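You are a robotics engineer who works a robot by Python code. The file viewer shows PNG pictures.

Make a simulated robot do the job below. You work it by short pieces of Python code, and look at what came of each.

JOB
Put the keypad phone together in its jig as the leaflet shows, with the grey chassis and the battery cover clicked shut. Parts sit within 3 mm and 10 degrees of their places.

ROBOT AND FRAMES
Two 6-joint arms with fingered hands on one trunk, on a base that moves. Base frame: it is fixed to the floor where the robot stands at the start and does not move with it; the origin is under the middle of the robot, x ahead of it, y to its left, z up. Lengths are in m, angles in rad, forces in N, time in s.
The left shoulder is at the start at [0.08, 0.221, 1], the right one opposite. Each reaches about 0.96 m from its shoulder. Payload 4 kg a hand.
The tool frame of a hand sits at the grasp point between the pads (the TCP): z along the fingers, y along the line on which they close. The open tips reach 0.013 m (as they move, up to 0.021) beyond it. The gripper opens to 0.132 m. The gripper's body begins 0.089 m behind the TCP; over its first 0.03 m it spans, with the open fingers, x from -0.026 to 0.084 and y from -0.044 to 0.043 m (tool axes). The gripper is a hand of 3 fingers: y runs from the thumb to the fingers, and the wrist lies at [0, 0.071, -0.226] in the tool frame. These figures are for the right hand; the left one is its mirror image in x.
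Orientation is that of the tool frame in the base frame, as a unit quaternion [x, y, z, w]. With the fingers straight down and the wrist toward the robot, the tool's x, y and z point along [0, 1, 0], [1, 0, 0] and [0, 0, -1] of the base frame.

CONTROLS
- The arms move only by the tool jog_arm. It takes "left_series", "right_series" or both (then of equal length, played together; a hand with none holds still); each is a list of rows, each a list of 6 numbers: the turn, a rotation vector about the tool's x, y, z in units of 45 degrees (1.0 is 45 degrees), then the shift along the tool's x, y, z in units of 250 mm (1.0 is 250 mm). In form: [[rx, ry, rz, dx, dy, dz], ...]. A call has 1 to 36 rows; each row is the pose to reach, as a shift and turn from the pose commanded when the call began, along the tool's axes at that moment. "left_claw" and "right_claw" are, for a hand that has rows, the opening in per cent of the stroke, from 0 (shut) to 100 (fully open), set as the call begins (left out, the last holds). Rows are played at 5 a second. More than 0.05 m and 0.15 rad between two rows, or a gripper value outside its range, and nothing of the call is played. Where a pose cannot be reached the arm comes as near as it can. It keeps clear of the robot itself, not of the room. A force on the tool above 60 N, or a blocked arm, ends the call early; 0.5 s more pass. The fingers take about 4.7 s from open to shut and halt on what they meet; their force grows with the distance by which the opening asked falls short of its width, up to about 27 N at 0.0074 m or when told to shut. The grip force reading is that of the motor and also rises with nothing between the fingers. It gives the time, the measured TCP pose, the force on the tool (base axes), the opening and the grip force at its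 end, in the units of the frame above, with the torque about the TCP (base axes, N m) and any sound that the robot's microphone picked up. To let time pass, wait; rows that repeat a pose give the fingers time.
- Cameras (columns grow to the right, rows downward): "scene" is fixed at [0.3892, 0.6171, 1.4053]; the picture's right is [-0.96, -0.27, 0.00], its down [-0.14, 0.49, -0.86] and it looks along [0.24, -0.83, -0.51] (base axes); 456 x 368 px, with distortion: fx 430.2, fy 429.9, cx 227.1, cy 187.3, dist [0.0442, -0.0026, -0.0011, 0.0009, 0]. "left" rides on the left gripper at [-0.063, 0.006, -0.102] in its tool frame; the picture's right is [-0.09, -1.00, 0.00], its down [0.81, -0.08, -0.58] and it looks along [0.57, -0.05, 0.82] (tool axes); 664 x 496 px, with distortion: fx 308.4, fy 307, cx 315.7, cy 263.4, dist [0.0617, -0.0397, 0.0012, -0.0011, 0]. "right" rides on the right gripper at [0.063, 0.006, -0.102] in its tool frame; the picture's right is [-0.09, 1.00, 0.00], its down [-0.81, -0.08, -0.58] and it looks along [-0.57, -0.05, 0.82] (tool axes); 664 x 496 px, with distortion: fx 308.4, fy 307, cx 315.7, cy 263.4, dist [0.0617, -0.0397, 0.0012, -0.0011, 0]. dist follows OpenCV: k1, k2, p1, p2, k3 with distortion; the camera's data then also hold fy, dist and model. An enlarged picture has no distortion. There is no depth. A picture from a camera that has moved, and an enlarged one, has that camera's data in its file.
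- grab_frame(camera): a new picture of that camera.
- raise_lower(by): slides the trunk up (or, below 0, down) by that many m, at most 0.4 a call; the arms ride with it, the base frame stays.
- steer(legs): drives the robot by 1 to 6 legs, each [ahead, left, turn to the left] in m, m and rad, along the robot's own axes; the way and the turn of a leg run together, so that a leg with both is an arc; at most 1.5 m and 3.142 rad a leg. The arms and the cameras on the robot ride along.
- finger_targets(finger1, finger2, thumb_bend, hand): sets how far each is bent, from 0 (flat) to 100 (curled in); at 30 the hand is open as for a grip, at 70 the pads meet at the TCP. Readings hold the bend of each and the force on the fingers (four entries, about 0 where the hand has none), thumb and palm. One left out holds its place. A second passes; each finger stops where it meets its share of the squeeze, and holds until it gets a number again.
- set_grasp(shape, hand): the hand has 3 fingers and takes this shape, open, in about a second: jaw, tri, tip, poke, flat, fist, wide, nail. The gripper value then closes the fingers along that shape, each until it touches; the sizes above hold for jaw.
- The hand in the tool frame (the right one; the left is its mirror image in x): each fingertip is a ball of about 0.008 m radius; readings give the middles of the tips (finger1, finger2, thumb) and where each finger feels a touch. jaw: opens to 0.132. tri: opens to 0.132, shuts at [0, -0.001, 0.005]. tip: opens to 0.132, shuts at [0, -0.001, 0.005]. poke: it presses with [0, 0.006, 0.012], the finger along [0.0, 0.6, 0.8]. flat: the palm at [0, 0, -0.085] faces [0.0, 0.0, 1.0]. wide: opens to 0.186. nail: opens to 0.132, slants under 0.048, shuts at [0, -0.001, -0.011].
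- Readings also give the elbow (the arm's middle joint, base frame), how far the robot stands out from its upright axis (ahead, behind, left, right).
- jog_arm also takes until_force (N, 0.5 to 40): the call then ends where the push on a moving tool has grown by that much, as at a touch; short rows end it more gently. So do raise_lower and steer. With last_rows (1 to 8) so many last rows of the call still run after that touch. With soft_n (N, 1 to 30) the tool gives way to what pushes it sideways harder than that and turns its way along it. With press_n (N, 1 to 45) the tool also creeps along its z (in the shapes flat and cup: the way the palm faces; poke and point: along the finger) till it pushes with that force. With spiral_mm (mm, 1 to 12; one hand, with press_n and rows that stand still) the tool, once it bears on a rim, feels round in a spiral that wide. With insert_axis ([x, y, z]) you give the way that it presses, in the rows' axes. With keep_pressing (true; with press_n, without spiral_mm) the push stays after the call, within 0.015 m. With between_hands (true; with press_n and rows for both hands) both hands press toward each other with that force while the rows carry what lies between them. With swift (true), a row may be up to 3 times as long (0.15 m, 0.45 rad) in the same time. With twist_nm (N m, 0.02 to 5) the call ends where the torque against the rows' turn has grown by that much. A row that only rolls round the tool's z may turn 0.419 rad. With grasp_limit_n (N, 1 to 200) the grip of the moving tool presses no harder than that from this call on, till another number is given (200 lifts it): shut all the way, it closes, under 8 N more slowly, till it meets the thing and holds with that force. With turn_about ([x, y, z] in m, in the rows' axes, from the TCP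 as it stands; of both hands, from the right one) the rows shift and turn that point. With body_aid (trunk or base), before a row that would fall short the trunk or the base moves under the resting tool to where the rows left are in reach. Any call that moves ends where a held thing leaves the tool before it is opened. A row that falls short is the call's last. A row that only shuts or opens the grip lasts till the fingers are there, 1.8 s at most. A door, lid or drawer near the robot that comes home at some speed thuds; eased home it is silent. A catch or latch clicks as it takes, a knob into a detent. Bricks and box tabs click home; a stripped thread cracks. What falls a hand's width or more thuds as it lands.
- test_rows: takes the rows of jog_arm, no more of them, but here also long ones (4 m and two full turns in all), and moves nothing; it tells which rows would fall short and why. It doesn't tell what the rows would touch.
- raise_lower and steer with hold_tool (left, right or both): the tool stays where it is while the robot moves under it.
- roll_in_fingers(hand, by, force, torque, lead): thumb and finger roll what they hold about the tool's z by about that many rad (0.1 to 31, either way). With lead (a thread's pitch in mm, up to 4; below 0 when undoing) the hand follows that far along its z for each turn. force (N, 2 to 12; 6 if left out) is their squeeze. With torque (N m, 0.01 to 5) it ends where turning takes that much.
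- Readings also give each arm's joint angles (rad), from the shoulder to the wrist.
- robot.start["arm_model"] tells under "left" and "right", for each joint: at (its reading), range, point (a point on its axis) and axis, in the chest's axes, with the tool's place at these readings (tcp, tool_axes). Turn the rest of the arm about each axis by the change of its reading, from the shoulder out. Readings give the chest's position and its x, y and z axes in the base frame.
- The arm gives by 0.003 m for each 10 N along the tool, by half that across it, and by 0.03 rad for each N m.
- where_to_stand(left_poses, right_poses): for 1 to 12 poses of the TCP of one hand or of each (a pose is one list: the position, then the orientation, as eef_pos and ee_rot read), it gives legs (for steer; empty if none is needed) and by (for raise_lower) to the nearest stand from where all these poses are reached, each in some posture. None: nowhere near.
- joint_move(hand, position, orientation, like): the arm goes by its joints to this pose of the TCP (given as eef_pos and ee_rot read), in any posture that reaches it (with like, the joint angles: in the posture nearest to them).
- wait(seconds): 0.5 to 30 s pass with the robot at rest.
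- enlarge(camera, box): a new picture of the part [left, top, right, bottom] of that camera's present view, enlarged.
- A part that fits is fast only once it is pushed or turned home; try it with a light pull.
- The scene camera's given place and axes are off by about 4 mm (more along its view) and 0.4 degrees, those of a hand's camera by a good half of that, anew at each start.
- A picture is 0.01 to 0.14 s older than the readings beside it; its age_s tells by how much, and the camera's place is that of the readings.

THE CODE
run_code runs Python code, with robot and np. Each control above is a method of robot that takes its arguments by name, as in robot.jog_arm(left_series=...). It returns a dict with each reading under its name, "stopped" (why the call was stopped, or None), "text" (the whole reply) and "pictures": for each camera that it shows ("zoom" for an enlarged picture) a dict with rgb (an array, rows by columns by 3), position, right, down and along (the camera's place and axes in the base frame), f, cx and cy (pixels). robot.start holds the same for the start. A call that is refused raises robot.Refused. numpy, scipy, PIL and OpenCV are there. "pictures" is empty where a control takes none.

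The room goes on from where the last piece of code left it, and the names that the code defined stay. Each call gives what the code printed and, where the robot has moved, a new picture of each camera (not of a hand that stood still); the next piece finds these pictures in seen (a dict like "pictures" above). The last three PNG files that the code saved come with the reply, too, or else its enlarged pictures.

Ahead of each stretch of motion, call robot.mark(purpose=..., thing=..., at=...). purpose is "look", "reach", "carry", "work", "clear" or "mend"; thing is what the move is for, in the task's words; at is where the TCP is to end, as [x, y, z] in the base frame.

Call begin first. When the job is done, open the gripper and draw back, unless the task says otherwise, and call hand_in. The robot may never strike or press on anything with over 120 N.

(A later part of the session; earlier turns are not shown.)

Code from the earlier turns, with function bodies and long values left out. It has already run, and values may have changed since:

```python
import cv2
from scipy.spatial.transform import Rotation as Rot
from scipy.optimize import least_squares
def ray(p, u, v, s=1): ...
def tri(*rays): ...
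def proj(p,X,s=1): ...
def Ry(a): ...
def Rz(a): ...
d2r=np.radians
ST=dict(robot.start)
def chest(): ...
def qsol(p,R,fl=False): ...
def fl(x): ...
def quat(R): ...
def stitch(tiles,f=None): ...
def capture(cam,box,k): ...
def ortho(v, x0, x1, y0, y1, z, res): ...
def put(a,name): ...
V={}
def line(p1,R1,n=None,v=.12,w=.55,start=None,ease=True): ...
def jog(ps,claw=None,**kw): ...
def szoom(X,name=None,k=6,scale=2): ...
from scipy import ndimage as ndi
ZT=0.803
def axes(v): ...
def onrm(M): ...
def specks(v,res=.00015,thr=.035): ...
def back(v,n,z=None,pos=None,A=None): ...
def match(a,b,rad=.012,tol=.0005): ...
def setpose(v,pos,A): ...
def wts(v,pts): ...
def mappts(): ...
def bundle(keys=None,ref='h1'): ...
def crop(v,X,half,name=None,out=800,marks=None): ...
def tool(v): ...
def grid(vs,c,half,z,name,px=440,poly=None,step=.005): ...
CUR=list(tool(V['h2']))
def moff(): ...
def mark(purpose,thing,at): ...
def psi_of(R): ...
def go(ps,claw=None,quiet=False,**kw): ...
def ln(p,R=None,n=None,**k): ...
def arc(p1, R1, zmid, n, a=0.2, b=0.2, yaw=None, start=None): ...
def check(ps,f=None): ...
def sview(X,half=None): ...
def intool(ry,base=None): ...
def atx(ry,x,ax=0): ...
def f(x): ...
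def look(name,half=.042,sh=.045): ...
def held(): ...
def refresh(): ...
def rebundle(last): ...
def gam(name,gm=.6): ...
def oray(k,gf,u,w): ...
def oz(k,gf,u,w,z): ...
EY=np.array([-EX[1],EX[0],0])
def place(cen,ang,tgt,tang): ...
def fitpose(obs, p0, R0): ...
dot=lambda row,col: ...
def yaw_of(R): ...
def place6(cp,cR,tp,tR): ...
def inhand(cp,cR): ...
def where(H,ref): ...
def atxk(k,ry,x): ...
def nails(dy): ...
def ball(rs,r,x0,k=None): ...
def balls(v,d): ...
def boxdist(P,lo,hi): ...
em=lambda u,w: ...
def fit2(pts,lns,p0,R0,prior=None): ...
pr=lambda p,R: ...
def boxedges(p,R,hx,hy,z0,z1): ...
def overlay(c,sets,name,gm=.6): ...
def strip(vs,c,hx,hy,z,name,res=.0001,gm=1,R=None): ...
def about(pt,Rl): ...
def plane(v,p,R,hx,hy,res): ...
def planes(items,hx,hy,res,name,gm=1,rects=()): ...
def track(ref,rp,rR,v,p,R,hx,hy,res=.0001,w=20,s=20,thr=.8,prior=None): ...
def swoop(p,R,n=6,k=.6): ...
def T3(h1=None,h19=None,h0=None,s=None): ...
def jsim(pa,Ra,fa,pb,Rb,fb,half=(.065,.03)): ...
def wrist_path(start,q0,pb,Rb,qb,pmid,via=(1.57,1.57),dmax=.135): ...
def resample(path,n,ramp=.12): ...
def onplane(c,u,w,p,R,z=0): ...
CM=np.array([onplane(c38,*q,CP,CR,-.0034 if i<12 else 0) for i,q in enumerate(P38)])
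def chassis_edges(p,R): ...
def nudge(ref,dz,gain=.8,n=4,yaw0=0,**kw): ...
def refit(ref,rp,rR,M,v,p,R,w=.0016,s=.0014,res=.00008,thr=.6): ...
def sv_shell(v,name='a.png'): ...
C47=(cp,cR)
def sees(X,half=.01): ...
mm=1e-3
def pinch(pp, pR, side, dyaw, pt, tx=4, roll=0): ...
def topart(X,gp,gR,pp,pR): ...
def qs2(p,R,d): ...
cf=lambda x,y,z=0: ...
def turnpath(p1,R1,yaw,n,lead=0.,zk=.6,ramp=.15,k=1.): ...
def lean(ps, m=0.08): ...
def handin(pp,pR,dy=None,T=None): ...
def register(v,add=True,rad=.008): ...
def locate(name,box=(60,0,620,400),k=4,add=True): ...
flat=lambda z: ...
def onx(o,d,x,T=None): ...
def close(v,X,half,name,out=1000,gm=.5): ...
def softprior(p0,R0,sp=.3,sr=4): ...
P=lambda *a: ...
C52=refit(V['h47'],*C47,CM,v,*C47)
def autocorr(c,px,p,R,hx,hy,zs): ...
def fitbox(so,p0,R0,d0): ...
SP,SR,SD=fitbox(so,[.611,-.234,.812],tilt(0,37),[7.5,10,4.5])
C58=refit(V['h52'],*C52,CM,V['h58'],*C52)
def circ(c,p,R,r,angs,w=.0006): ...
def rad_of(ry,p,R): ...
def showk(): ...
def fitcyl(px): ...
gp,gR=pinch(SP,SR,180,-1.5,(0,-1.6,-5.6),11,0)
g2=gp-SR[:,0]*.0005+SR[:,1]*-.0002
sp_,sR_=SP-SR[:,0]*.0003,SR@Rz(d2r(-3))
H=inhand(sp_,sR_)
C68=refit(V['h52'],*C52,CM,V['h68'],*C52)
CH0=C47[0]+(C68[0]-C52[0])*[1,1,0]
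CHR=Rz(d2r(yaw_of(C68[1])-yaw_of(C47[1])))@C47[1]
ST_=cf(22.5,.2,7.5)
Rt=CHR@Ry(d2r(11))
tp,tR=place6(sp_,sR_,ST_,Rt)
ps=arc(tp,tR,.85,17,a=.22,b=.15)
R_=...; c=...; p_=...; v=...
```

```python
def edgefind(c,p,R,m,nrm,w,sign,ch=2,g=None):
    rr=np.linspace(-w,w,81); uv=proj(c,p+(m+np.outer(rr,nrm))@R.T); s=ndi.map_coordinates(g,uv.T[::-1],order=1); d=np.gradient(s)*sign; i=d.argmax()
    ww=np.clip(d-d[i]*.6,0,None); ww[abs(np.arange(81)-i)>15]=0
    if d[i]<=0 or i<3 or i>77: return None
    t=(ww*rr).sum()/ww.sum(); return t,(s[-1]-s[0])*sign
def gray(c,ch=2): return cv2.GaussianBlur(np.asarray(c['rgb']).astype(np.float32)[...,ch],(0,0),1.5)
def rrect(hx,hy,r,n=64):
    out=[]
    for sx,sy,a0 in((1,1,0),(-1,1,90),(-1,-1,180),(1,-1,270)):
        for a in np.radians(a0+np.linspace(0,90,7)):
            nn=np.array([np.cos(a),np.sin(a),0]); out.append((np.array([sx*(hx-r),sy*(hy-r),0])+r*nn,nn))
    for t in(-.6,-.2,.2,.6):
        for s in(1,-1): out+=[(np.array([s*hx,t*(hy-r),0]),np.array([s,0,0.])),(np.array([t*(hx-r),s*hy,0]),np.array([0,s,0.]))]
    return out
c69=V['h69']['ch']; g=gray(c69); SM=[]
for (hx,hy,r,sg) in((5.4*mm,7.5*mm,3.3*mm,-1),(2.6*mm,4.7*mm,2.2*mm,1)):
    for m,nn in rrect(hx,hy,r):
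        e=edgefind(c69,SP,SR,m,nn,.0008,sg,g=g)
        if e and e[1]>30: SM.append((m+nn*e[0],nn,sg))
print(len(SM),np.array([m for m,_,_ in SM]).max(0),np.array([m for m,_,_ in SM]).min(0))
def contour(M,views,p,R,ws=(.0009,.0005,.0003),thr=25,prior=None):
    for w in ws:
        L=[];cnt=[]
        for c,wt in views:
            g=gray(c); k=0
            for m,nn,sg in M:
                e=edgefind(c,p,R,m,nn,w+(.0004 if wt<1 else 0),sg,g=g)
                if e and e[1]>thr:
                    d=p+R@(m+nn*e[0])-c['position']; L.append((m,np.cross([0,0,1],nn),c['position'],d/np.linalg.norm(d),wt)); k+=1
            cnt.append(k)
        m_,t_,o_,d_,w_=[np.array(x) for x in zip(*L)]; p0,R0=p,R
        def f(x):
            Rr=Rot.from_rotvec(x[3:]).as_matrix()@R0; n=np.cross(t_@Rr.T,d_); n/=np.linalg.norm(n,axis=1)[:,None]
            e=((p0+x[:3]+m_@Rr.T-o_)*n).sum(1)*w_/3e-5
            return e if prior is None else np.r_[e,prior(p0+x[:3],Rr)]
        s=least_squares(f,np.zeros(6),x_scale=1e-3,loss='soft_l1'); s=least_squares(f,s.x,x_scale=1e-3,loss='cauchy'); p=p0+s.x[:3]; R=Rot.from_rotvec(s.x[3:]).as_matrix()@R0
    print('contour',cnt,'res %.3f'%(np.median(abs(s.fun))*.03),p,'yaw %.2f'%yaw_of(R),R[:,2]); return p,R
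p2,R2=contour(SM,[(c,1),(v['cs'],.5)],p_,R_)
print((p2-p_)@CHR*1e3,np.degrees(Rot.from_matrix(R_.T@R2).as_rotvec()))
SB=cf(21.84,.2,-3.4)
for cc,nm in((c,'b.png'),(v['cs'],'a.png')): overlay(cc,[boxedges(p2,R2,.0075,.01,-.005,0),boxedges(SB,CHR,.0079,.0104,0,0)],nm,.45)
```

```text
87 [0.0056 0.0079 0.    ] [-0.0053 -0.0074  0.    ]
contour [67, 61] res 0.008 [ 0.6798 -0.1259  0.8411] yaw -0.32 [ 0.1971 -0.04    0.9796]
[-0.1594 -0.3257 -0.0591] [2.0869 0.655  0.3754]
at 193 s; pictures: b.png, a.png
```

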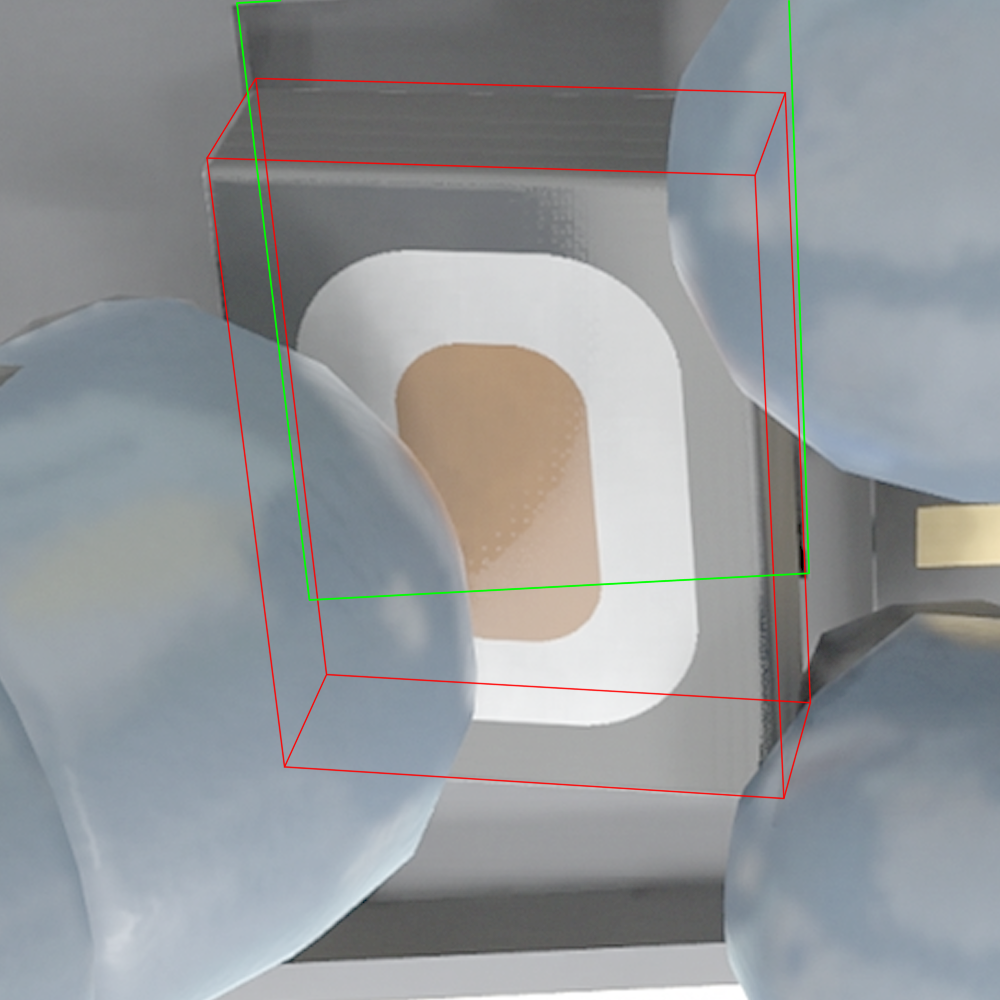

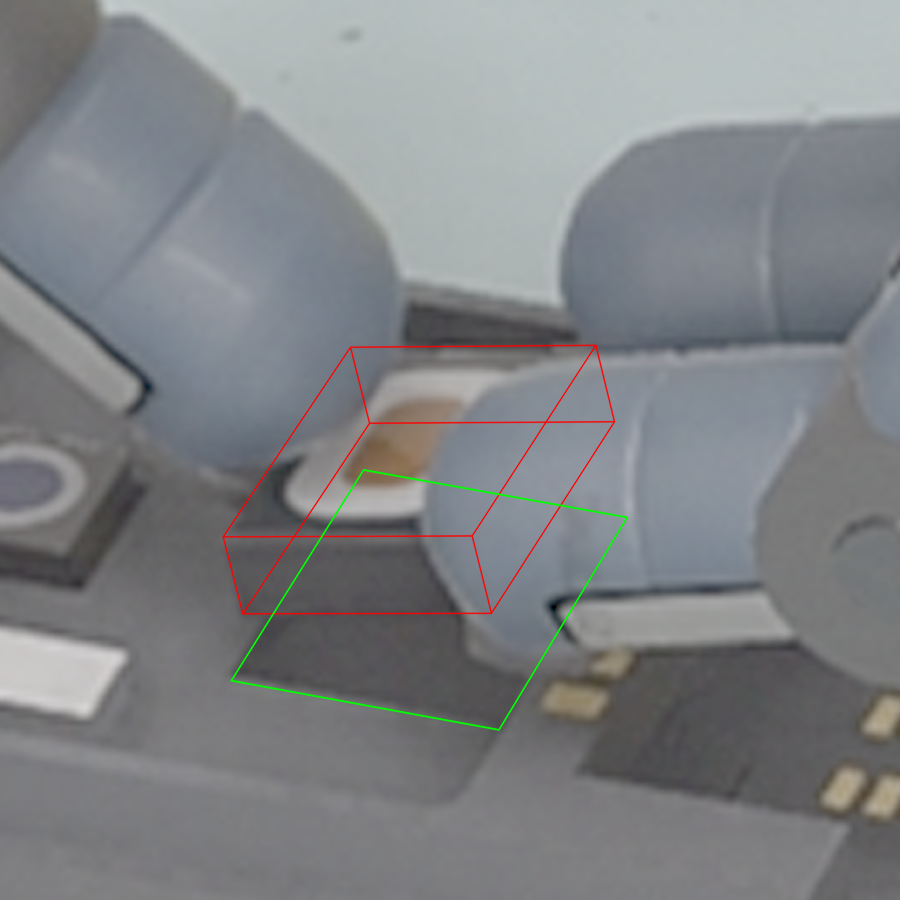

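```python
SE=np.array(P(7.55,.18,-5)); pe=p2+R2@SE; H=inhand(pe,R2); Hs=inhand(p2,R2)
ET=cf(29.05,.2,-3.4); Rt=CHR@Ry(d2r(13))
T=place6(pe,R2,ET+[0,0,-.0012],Rt); handin(CH0,CHR,23,T=T)
print(topart(np.array(ST['right_fingertips'])*1e3,*T,CH0,CHR))
T=place6(pe,R2,ET+[0,0,.0009],Rt)
go(swoop(*T,4)); v=locate('h73'); pm,Rm=where(H,ET)
def shows():
    p=CUR[0]+CUR[1]@Hs[0]; c=close(v,p,.014,None); overlay(c,[boxedges(p+Rm@np.array(P(.1,.18,0)),Rm,.00745,.0099,-.005,0),boxedges(SB,CHR,.0079,.0104,0,0)],'b.png',.45); return c
c=shows()
```

```text
balls [[10.0, -12.3, 8.3], [8.3, 11.7, 8.4], [32.2, 0.3, 9.0]] f1 [[15.4, -7.5, 0.8], [15.7, -17.1, 1.1]] f2 [[14.0, 6.8, 1.2], [13.8, 16.4, 0.9]] th [[29.7, -4.8, -0.7], [29.5, 4.8, -1.0]]
[[ 10.2 -11.9   8. ]
 [  9.6  11.5   7.5]
 [ 33.    0.3   8.6]]
t 194.4 stop None pos [ 0.6796 -0.1254  0.8322] psi -179.7 z [-0.0239 -0.0326 -0.9992] F [-0.1, 0.7, 0.3] w 0.0062 gf 2.8 [0.9, 1.7, 0.0, 0.1, 2.9, 0.0]
   q [-0.518, -0.134, 0.0, 1.977, -0.354, -1.264, -2.632] chest [0.253, -0.0603, 1.3823] tips [[0.0116, 0.0108, -0.0107], [-0.0118, 0.0108, -0.0109], [0.0, -0.0123, -0.0122]]
   >> right_touch: [[0.0076, 0.0067, -0.0039], [-0.0092, 0.0054, -0.0054], [-0.0039, -0.0093, -0.0017]]
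h73 (98, 113, 0.022) tool [ 0.6774 -0.1263  0.8325] psi -179.88 z [-0.0215 -0.0329 -0.9992] vs aim mm [-0.18 -0.11 -0.27] vs reading [-2.2 -0.9  0.3]
part off mm [-0.18 -0.16  0.64] yaw off -0.05 normal [ 0.2201 -0.0027  0.9755]
at 194 s; pictures: scene, right, b.png
```

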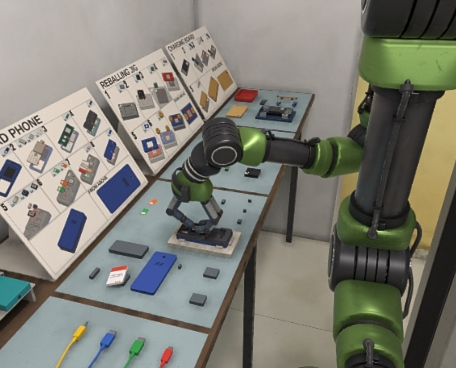

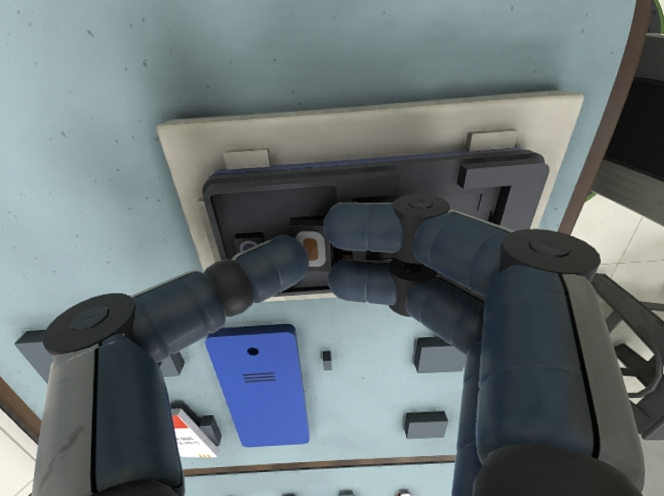

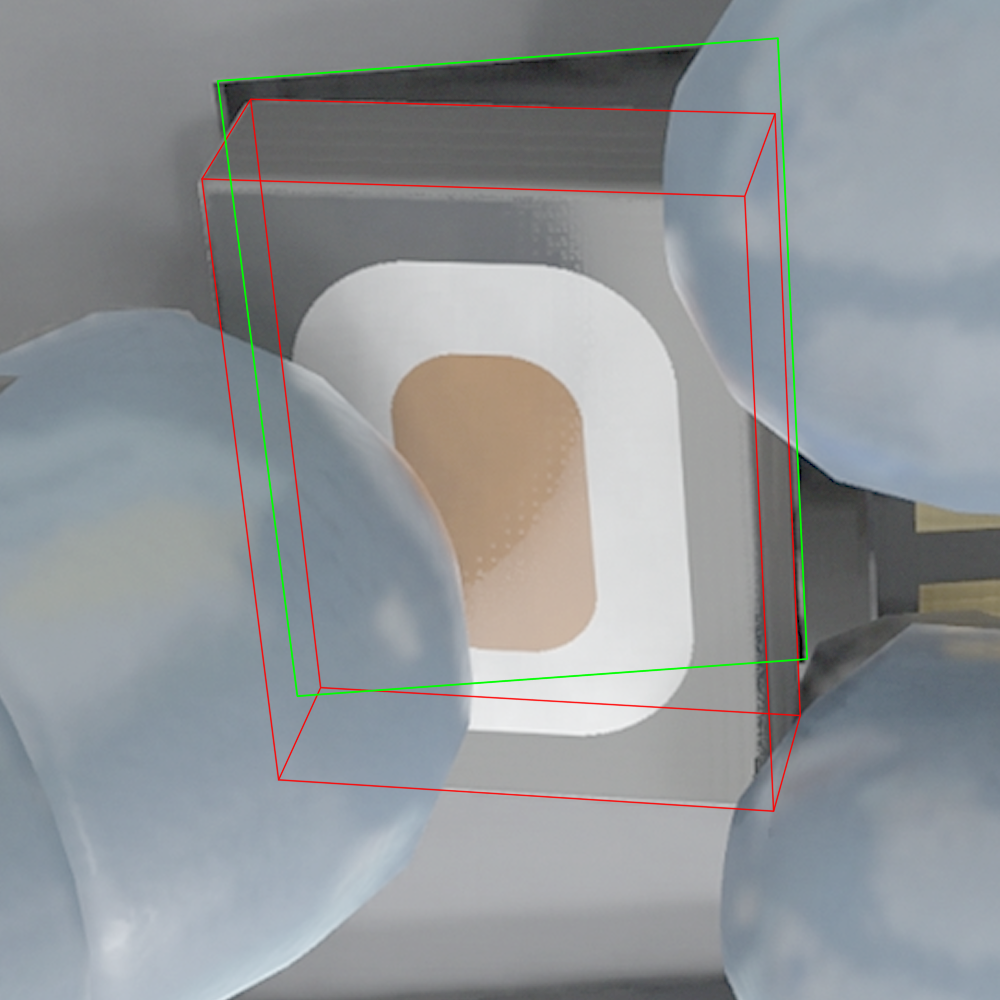

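```python
go(ln(CUR[0]+np.array(P(.45,.15,-1.5)),CUR[1],n=3)); v=locate('h74'); pm,Rm=where(H,ET); c=shows()
```

```text
t 195.3 stop None pos [ 0.6814 -0.1255  0.8302] psi -179.7 z [-0.0225 -0.034  -0.9992] F [-0.1, 0.4, 0.8] w 0.0064 gf 3.0 [0.9, 2.6, 0.1, 0.1, 3.3, 0.1]
   q [-0.518, -0.134, 0.0, 1.972, -0.354, -1.258, -2.63] chest [0.253, -0.0603, 1.3823] tips [[0.0116, 0.0108, -0.0107], [-0.0118, 0.0108, -0.0109], [0.0, -0.0123, -0.0122]]
   >> right_touch: [[0.0082, 0.0062, -0.0039], [-0.0103, 0.0075, -0.0046], [-0.0039, -0.0096, -0.0018]]
h74 (92, 101, 0.02) tool [ 0.6778 -0.1261  0.8308] psi -179.87 z [-0.0211 -0.0327 -0.9992] vs aim mm [ 0.01  0.11 -0.18] vs reading [-3.6 -0.6  0.6]
part off mm [ 0.27  0.11 -1.04] yaw off -0.04 normal [ 0.2198 -0.0029  0.9755]
at 195 s; pictures: scene, b.png
```

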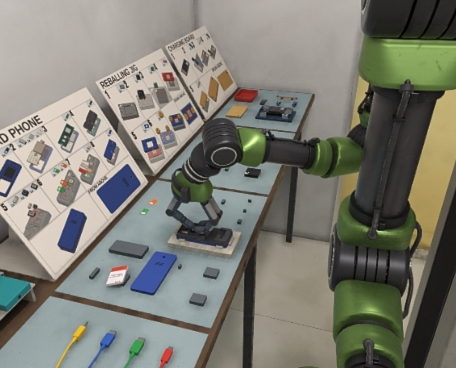

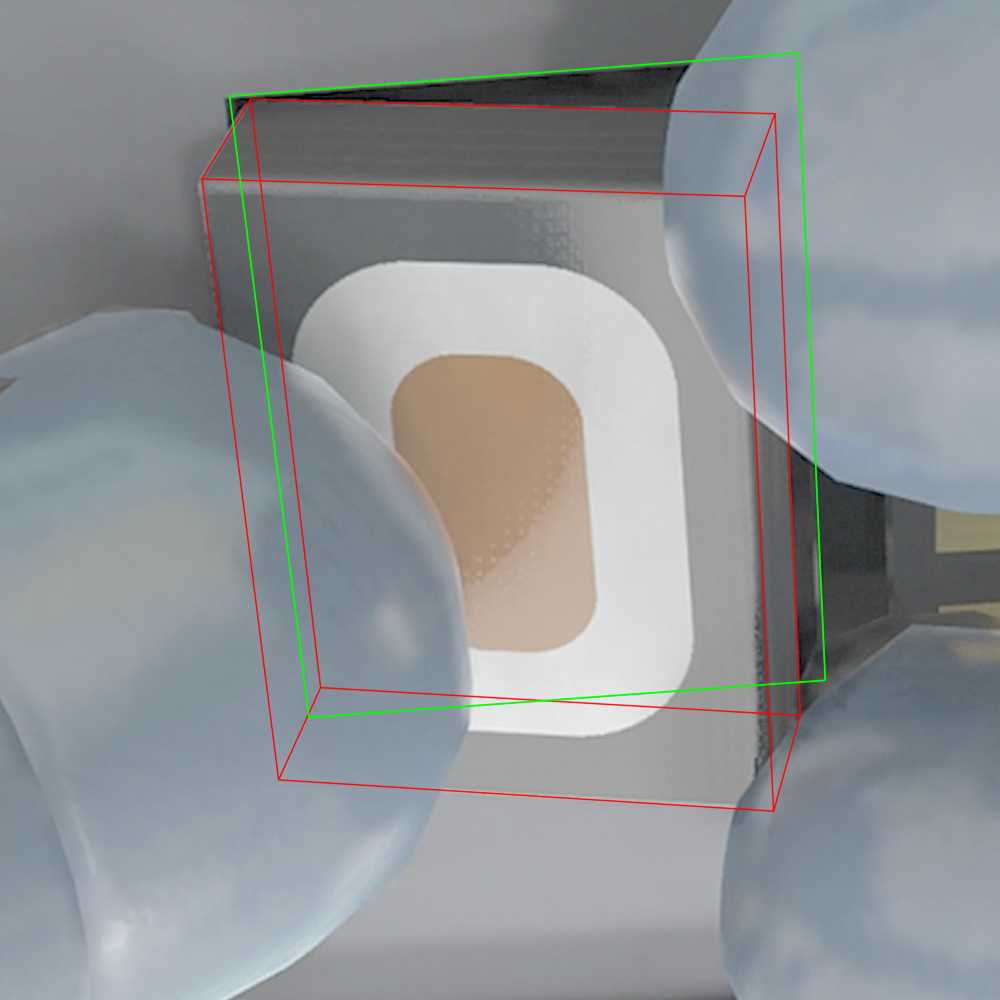

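```python
mark('clear','speaker',CUR[0]+[0,0,.02])
go([tuple(CUR)]*2+ln(CUR[0]+[0,0,.02],None,n=5),claw=9.5); v=locate('h75')
c=close(v,cf(30,0,-1),.026,None); cs=crop(sview(cf(25,0)),cf(28,3),.028,None,900)
q=contour(SM,[(c,1),(cs,.5)],cf(21.84,0,-.9),CHR); print((q[0]-CH0)@CHR*1e3)
for cc,nm in((c,'b.png'),(cs,'a.png')): overlay(cc,[boxedges(cf(21.84,.2,-.9),CHR,.00745,.0099,0,0)],nm,.45)
```

```text
t 197.6 stop None pos [ 0.6817 -0.1264  0.8502] psi -179.7 z [-0.0225 -0.034  -0.9992] F [-0.9, -0.1, -0.5] w 0.0122 gf 0.1 [0.0, 0.0, 0.0, 0.0, 0.0, 0.1]
   q [-0.517, -0.124, 0.0, 2.021, -0.347, -1.312, -2.651] chest [0.253, -0.0603, 1.3823] tips [[0.0117, 0.0137, -0.0111], [-0.0124, 0.0156, -0.0108], [0.0, -0.0152, -0.0123]]
h75 (113, 133, 0.019) tool [ 0.6781 -0.1264  0.8505] psi -179.87 z [-0.0211 -0.0326 -0.9992] vs aim mm [ 0.23 -0.37 -0.3 ] vs reading [-3.6 -0.   0.3]
contour [87, 87] res 0.009 [ 0.679  -0.1256  0.8333] yaw -0.76 [-0.0037  0.0015  1.    ]
[21.7822  0.2629 -0.6763]
at 198 s; pictures: scene, right, b.png, a.png
```

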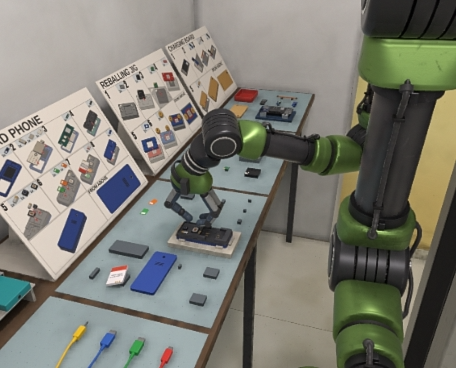

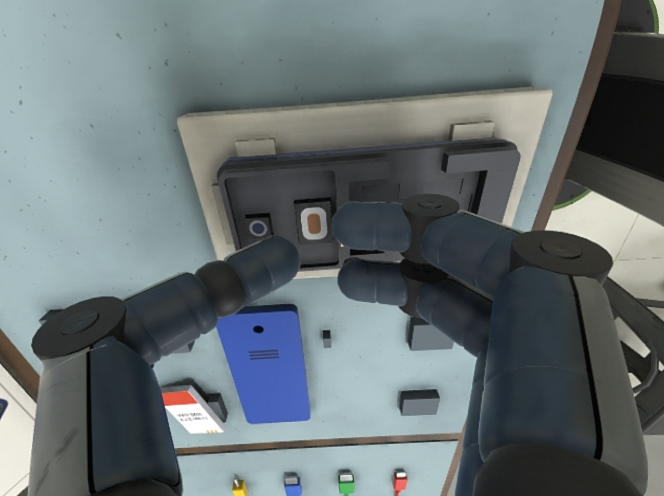

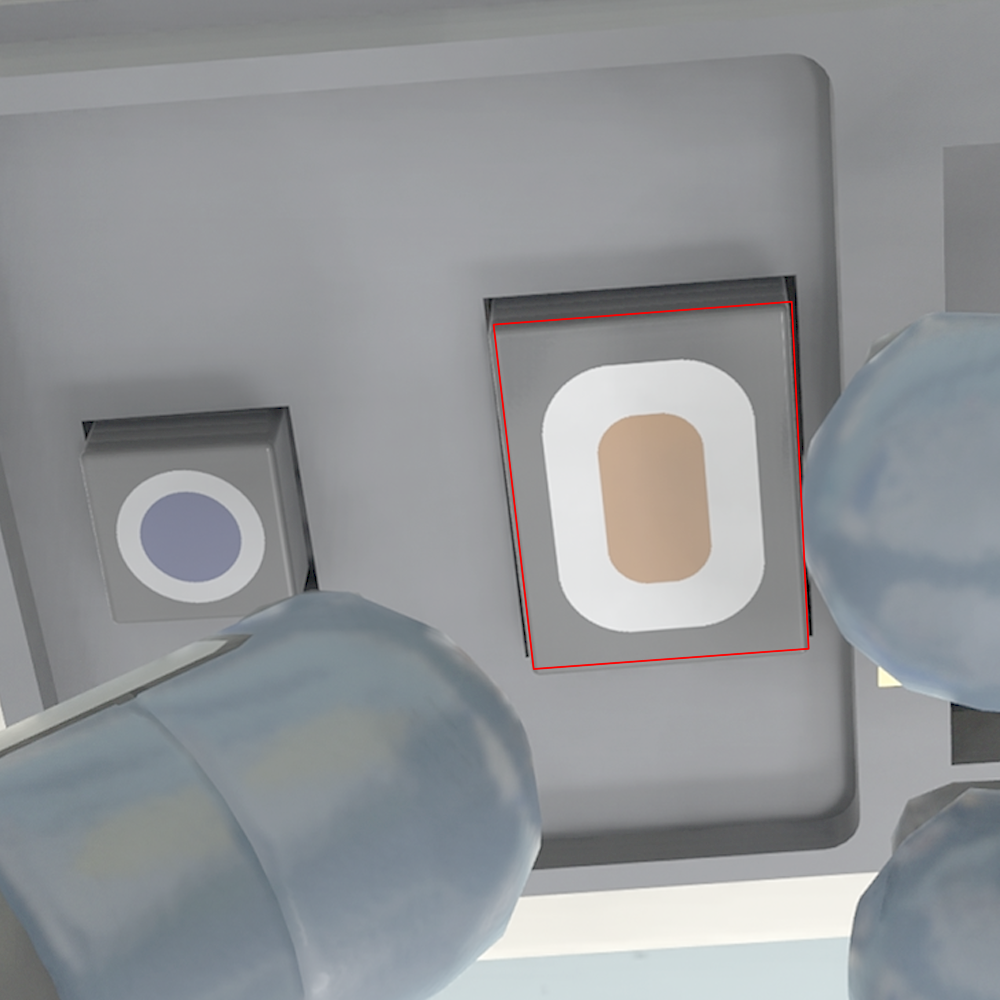

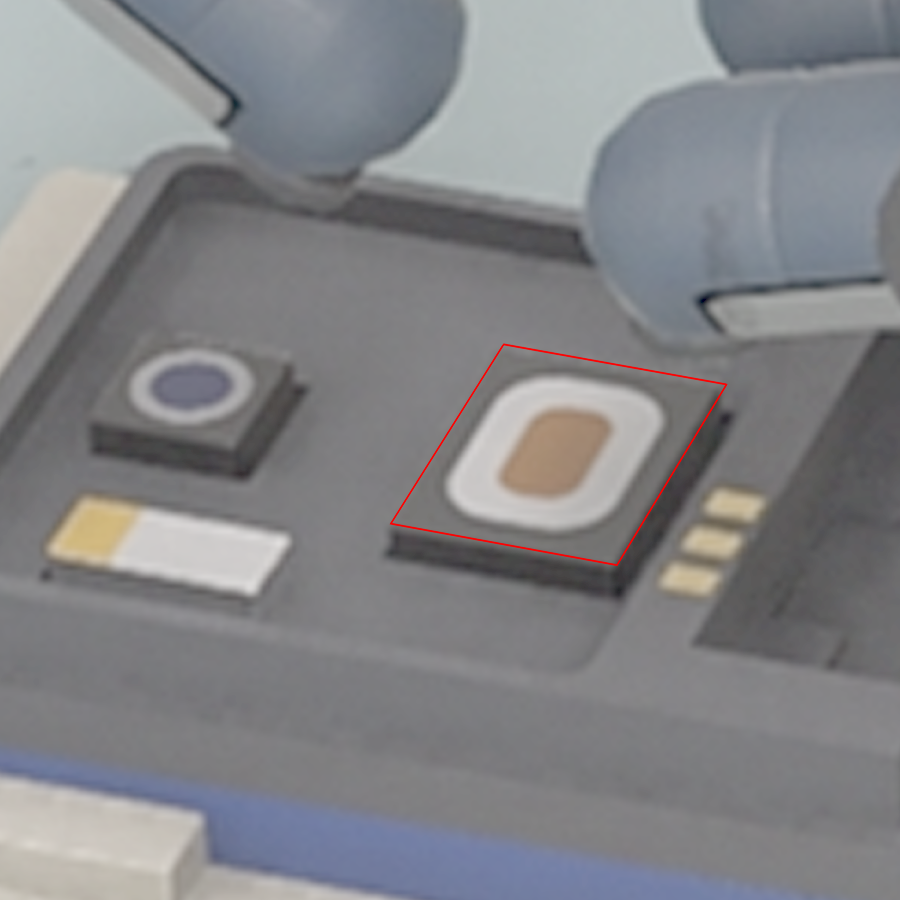

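```python
planes([('h58',C58[0]+C58[1]@np.array(P(-22,0,-5.9)),C58[1]),('h47',C47[0]+C47[1]@np.array(P(-22,0,-5.8)),C47[1])],.04,.028,.00008,'a.png',.5,rects=[[(.0149,0,.008,.013),(-.0111,0,.008,.013)]]*2)
svS=sview([.844,-.228,.803]); gS=grid([svS,'h48s'],(.843,-.228),.05,ZT+.0008,'b.png',750)
```

```text
at 198 s; pictures: a.png, b.png
```

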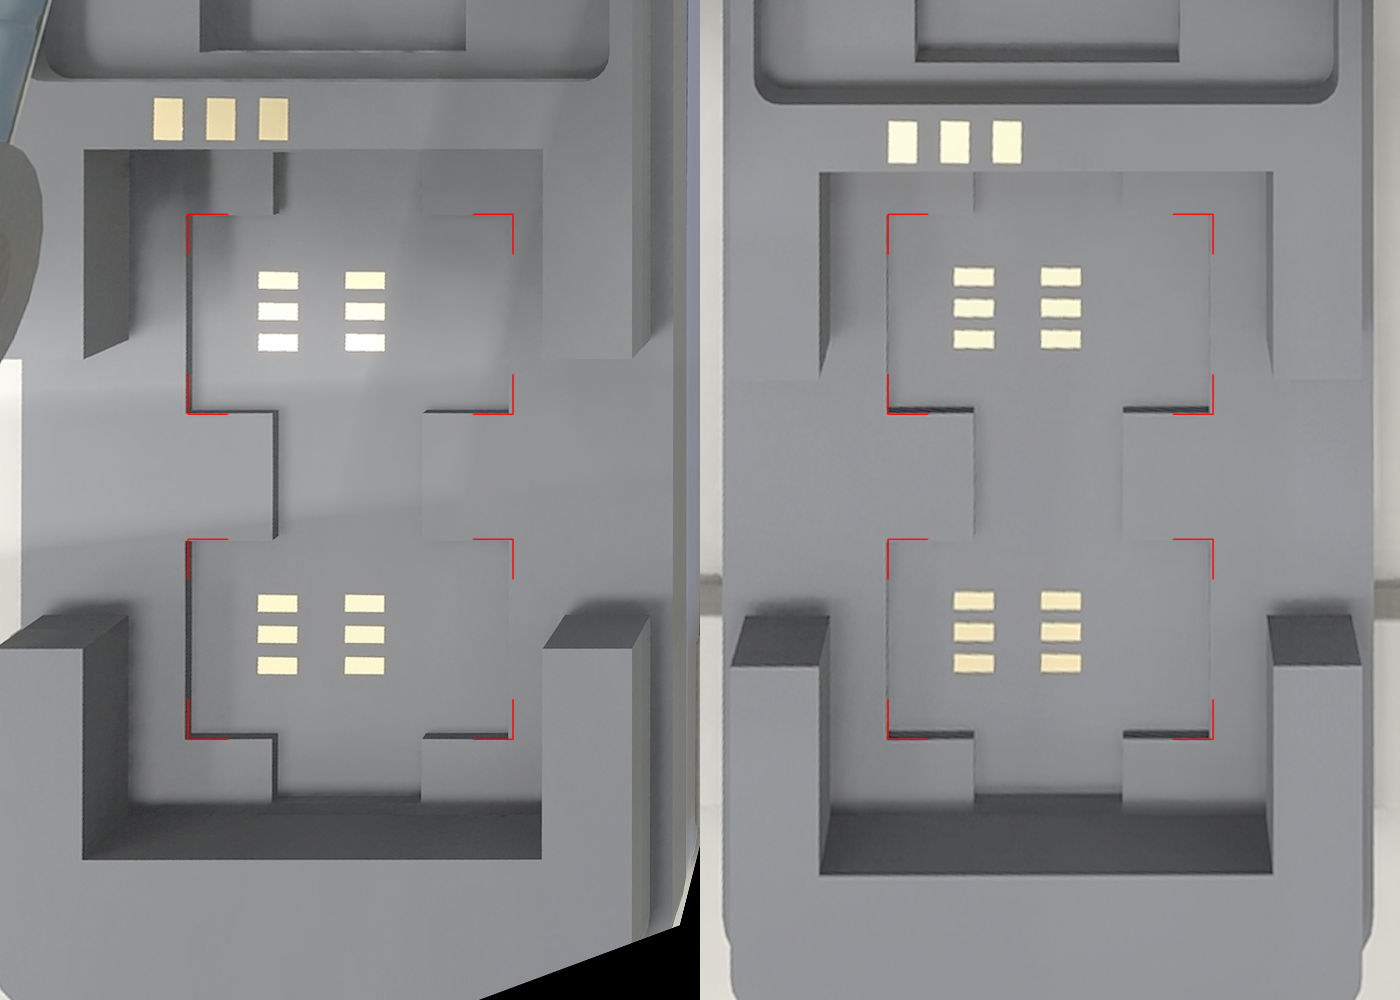

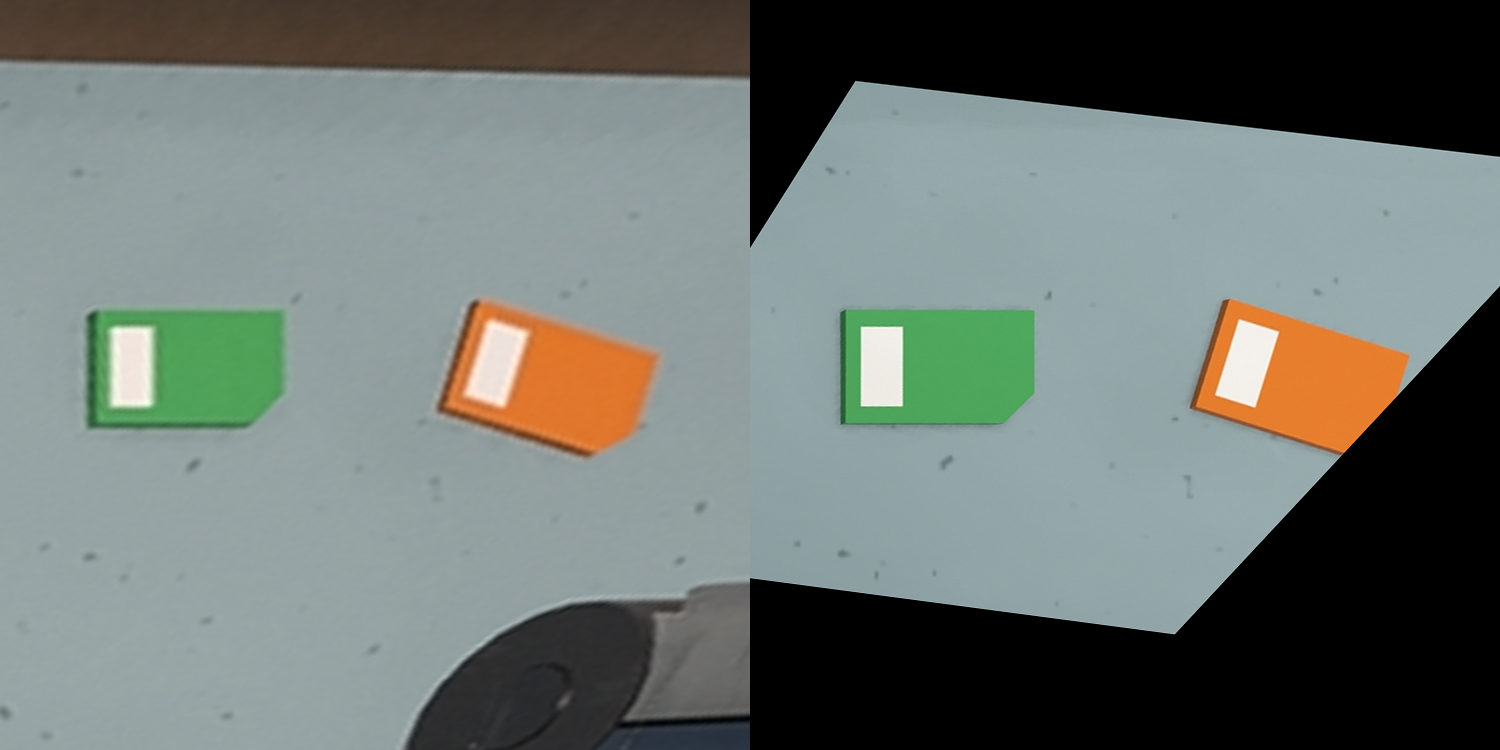

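```python
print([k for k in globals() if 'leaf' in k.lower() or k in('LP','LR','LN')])
sv=sview([.92,-.22,.84],45); 
def simpose(q):
    # corners: (+x,+y),(+x,-y),(-x,+y)
    a,b,d=[gS(*x) for x in q]; c=(b+d)/2; ey=(a-b)/np.linalg.norm(a-b); print(c,np.linalg.norm(a-b),np.linalg.norm(a-d)); return c,Rz(np.arctan2(ey[1],ey[0])-np.pi/2)
GP,GR=simpose([(846,310.5),(1034,310.5),(846,423)]); OP,OR=simpose([(1229.5,299),(1409,355),(1196,407)]); print(yaw_of(GR),yaw_of(OR))
c3=crop(sv,np.array([.92,-.22,.84]),.1,'a.png',900)
c4=crop(V['h48'],np.array([.92,-.10,.84]),.06,'b.png',900)
```

```text
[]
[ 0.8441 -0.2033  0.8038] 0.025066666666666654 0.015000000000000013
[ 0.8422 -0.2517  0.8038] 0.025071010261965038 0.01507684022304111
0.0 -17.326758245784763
at 198 s; pictures: a.png, b.png
```

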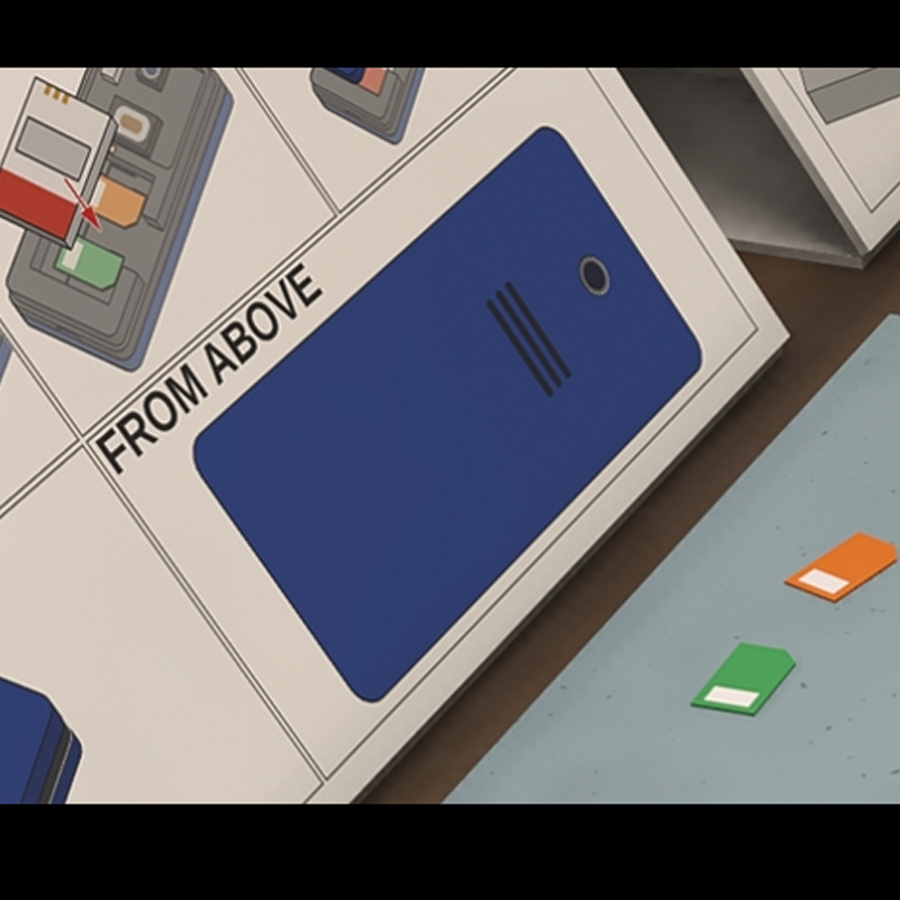

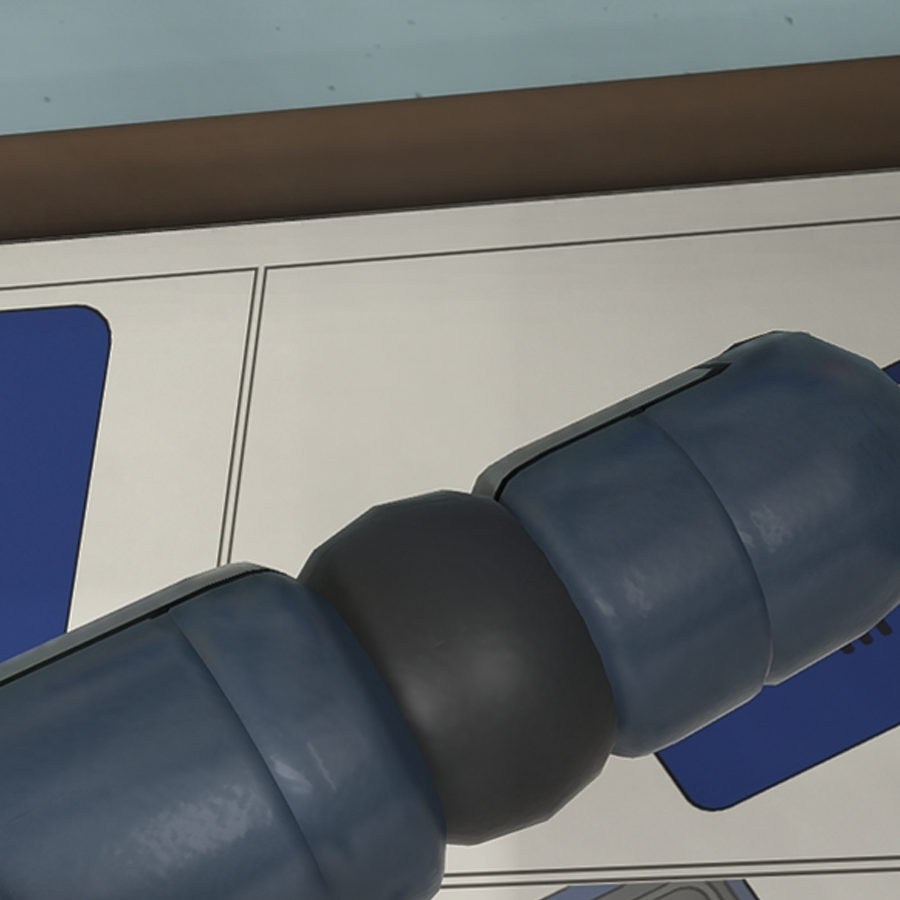

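```python
A_,e=tri(ray(c3,326,781),ray(c4,261,268)); print(A_,e)
o,d=ray(c3,82,440); t=((A_-o)@EY)/(d@EY); B_=o+d*t; print(B_,np.degrees(np.arctan2(B_[2]-A_[2],B_[0]-A_[0])))
LN=np.cross(B_-A_,EY); LN/=np.linalg.norm(LN)
for nm,(p,R) in dict(g=(GP,GR),o=(OP,OR)).items():
    gp,gR=pinch(p,R,180,0,(0,-1.8,-3.3),2,0); k=gp+gR@np.array(P(0,-59,-50)); print(nm,'knuckle centre to leaflet',(k-A_)@LN,qsol(gp,gR))
gp,gR=pinch(GP,GR,180,0,(0,-1.8,-3.3),2,0)
ps=arc(gp+[0,0,.006],gR,.851,16,a=.01,b=.25); print(np.round([p for p,R in ps],3)[::2]); check(ps)
grid(['s0'],(.80,-.225),.08,ZT+.008,'a.png',700)
```

```text
[ 0.9058 -0.1315  0.8125] [0.00015444616350523185, 0.00015444616350541405]
[ 0.9496 -0.1325  0.8882] 59.88244889839913
g knuckle centre to leaflet 0.023959896222785434 [-0.1778  0.1555  0.      1.5396 -0.1432 -0.9781 -2.9285]
o knuckle centre to leaflet 0.026538444606355422 [-0.1224  0.1503  0.      1.5463 -0.3262 -1.0369 -2.6468]
[[ 0.68  -0.127  0.851]
 [ 0.698 -0.136  0.851]
 [ 0.727 -0.149  0.851]
 [ 0.763 -0.166  0.851]
 [ 0.798 -0.183  0.849]
 [ 0.826 -0.196  0.837]
 [ 0.841 -0.203  0.821]
 [ 0.842 -0.203  0.808]]
step 0.020 0.007 margins [0.35, 0.31, 0.24, 0.17, 0.12, 0.08, 0.06, 0.07, 0.07] [-0.1778  0.1559  0.      1.5565 -0.1416 -0.9952 -2.9315]
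every row is in reach
at 198 s; pictures: scene, a.png
```

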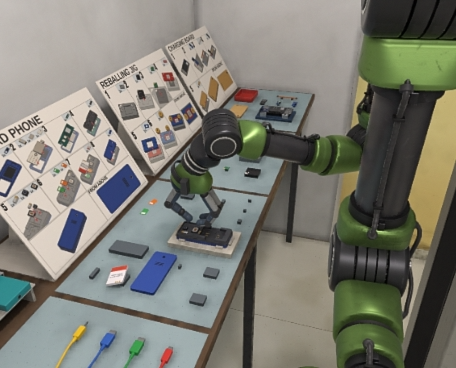

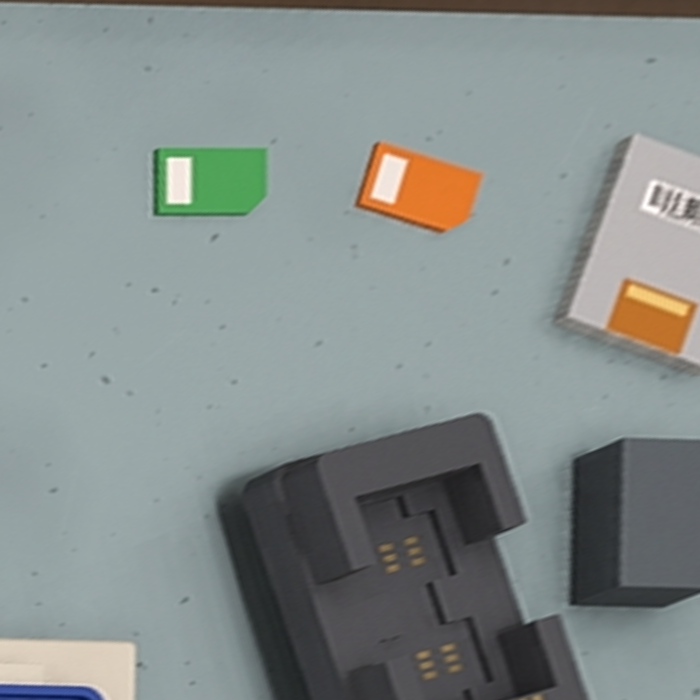

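```python
gp,gR=pinch(GP,GR,180,0,(.6,-1.6,-3.2),2,0)
ps=arc(gp+[0,0,.006],gR,.851,16,a=.01,b=.25)
mark('reach','green SIM card',gp)
go(ps); v=look('h76',.025,.03); handin(GP,GR); overlay(v['ch'],[boxedges(GP,GR,.0075,.0125,0,0)],'b.png'); print(inhand(GP,GR)[0]*1e3)
```

```text
t 201.1 stop None pos [ 0.8472 -0.2023  0.8063] psi -179.8 z [ 0.0311 -0.0056 -0.9995] F [0.0, -0.5, 0.1] w 0.0122 gf 0.2 [0.1, 0.0, 0.0, 0.0, 0.0, 0.0]
   q [-0.182, 0.168, 0.0, 1.55, -0.143, -1.002, -2.934] chest [0.2525, -0.0595, 1.3797] tips [[0.0117, 0.0137, -0.0111], [-0.0124, 0.0156, -0.0108], [0.0, -0.0152, -0.0123]]
h76 (65, 90, 0.023) tool [ 0.8424 -0.2022  0.8064] psi -179.84 z [ 0.0316 -0.0029 -0.9995] vs aim mm [-0.17  0.56 -0.14] vs reading [-4.8  0.1  0.1]
balls [[-15.9, -10.8, 13.0], [-16.8, 13.2, 13.7], [12.4, 1.2, 15.5]] f1 [[-10.2, -6.1, 5.8], [-10.1, -15.7, 5.9]] f2 [[-11.0, 8.3, 6.5], [-11.1, 17.9, 6.5]] th [[10.8, -3.6, 5.5], [10.8, 6.0, 5.4]]
[ 1.157  -1.5715  2.6573]
at 201 s; pictures: scene, right, a.png, b.png
```

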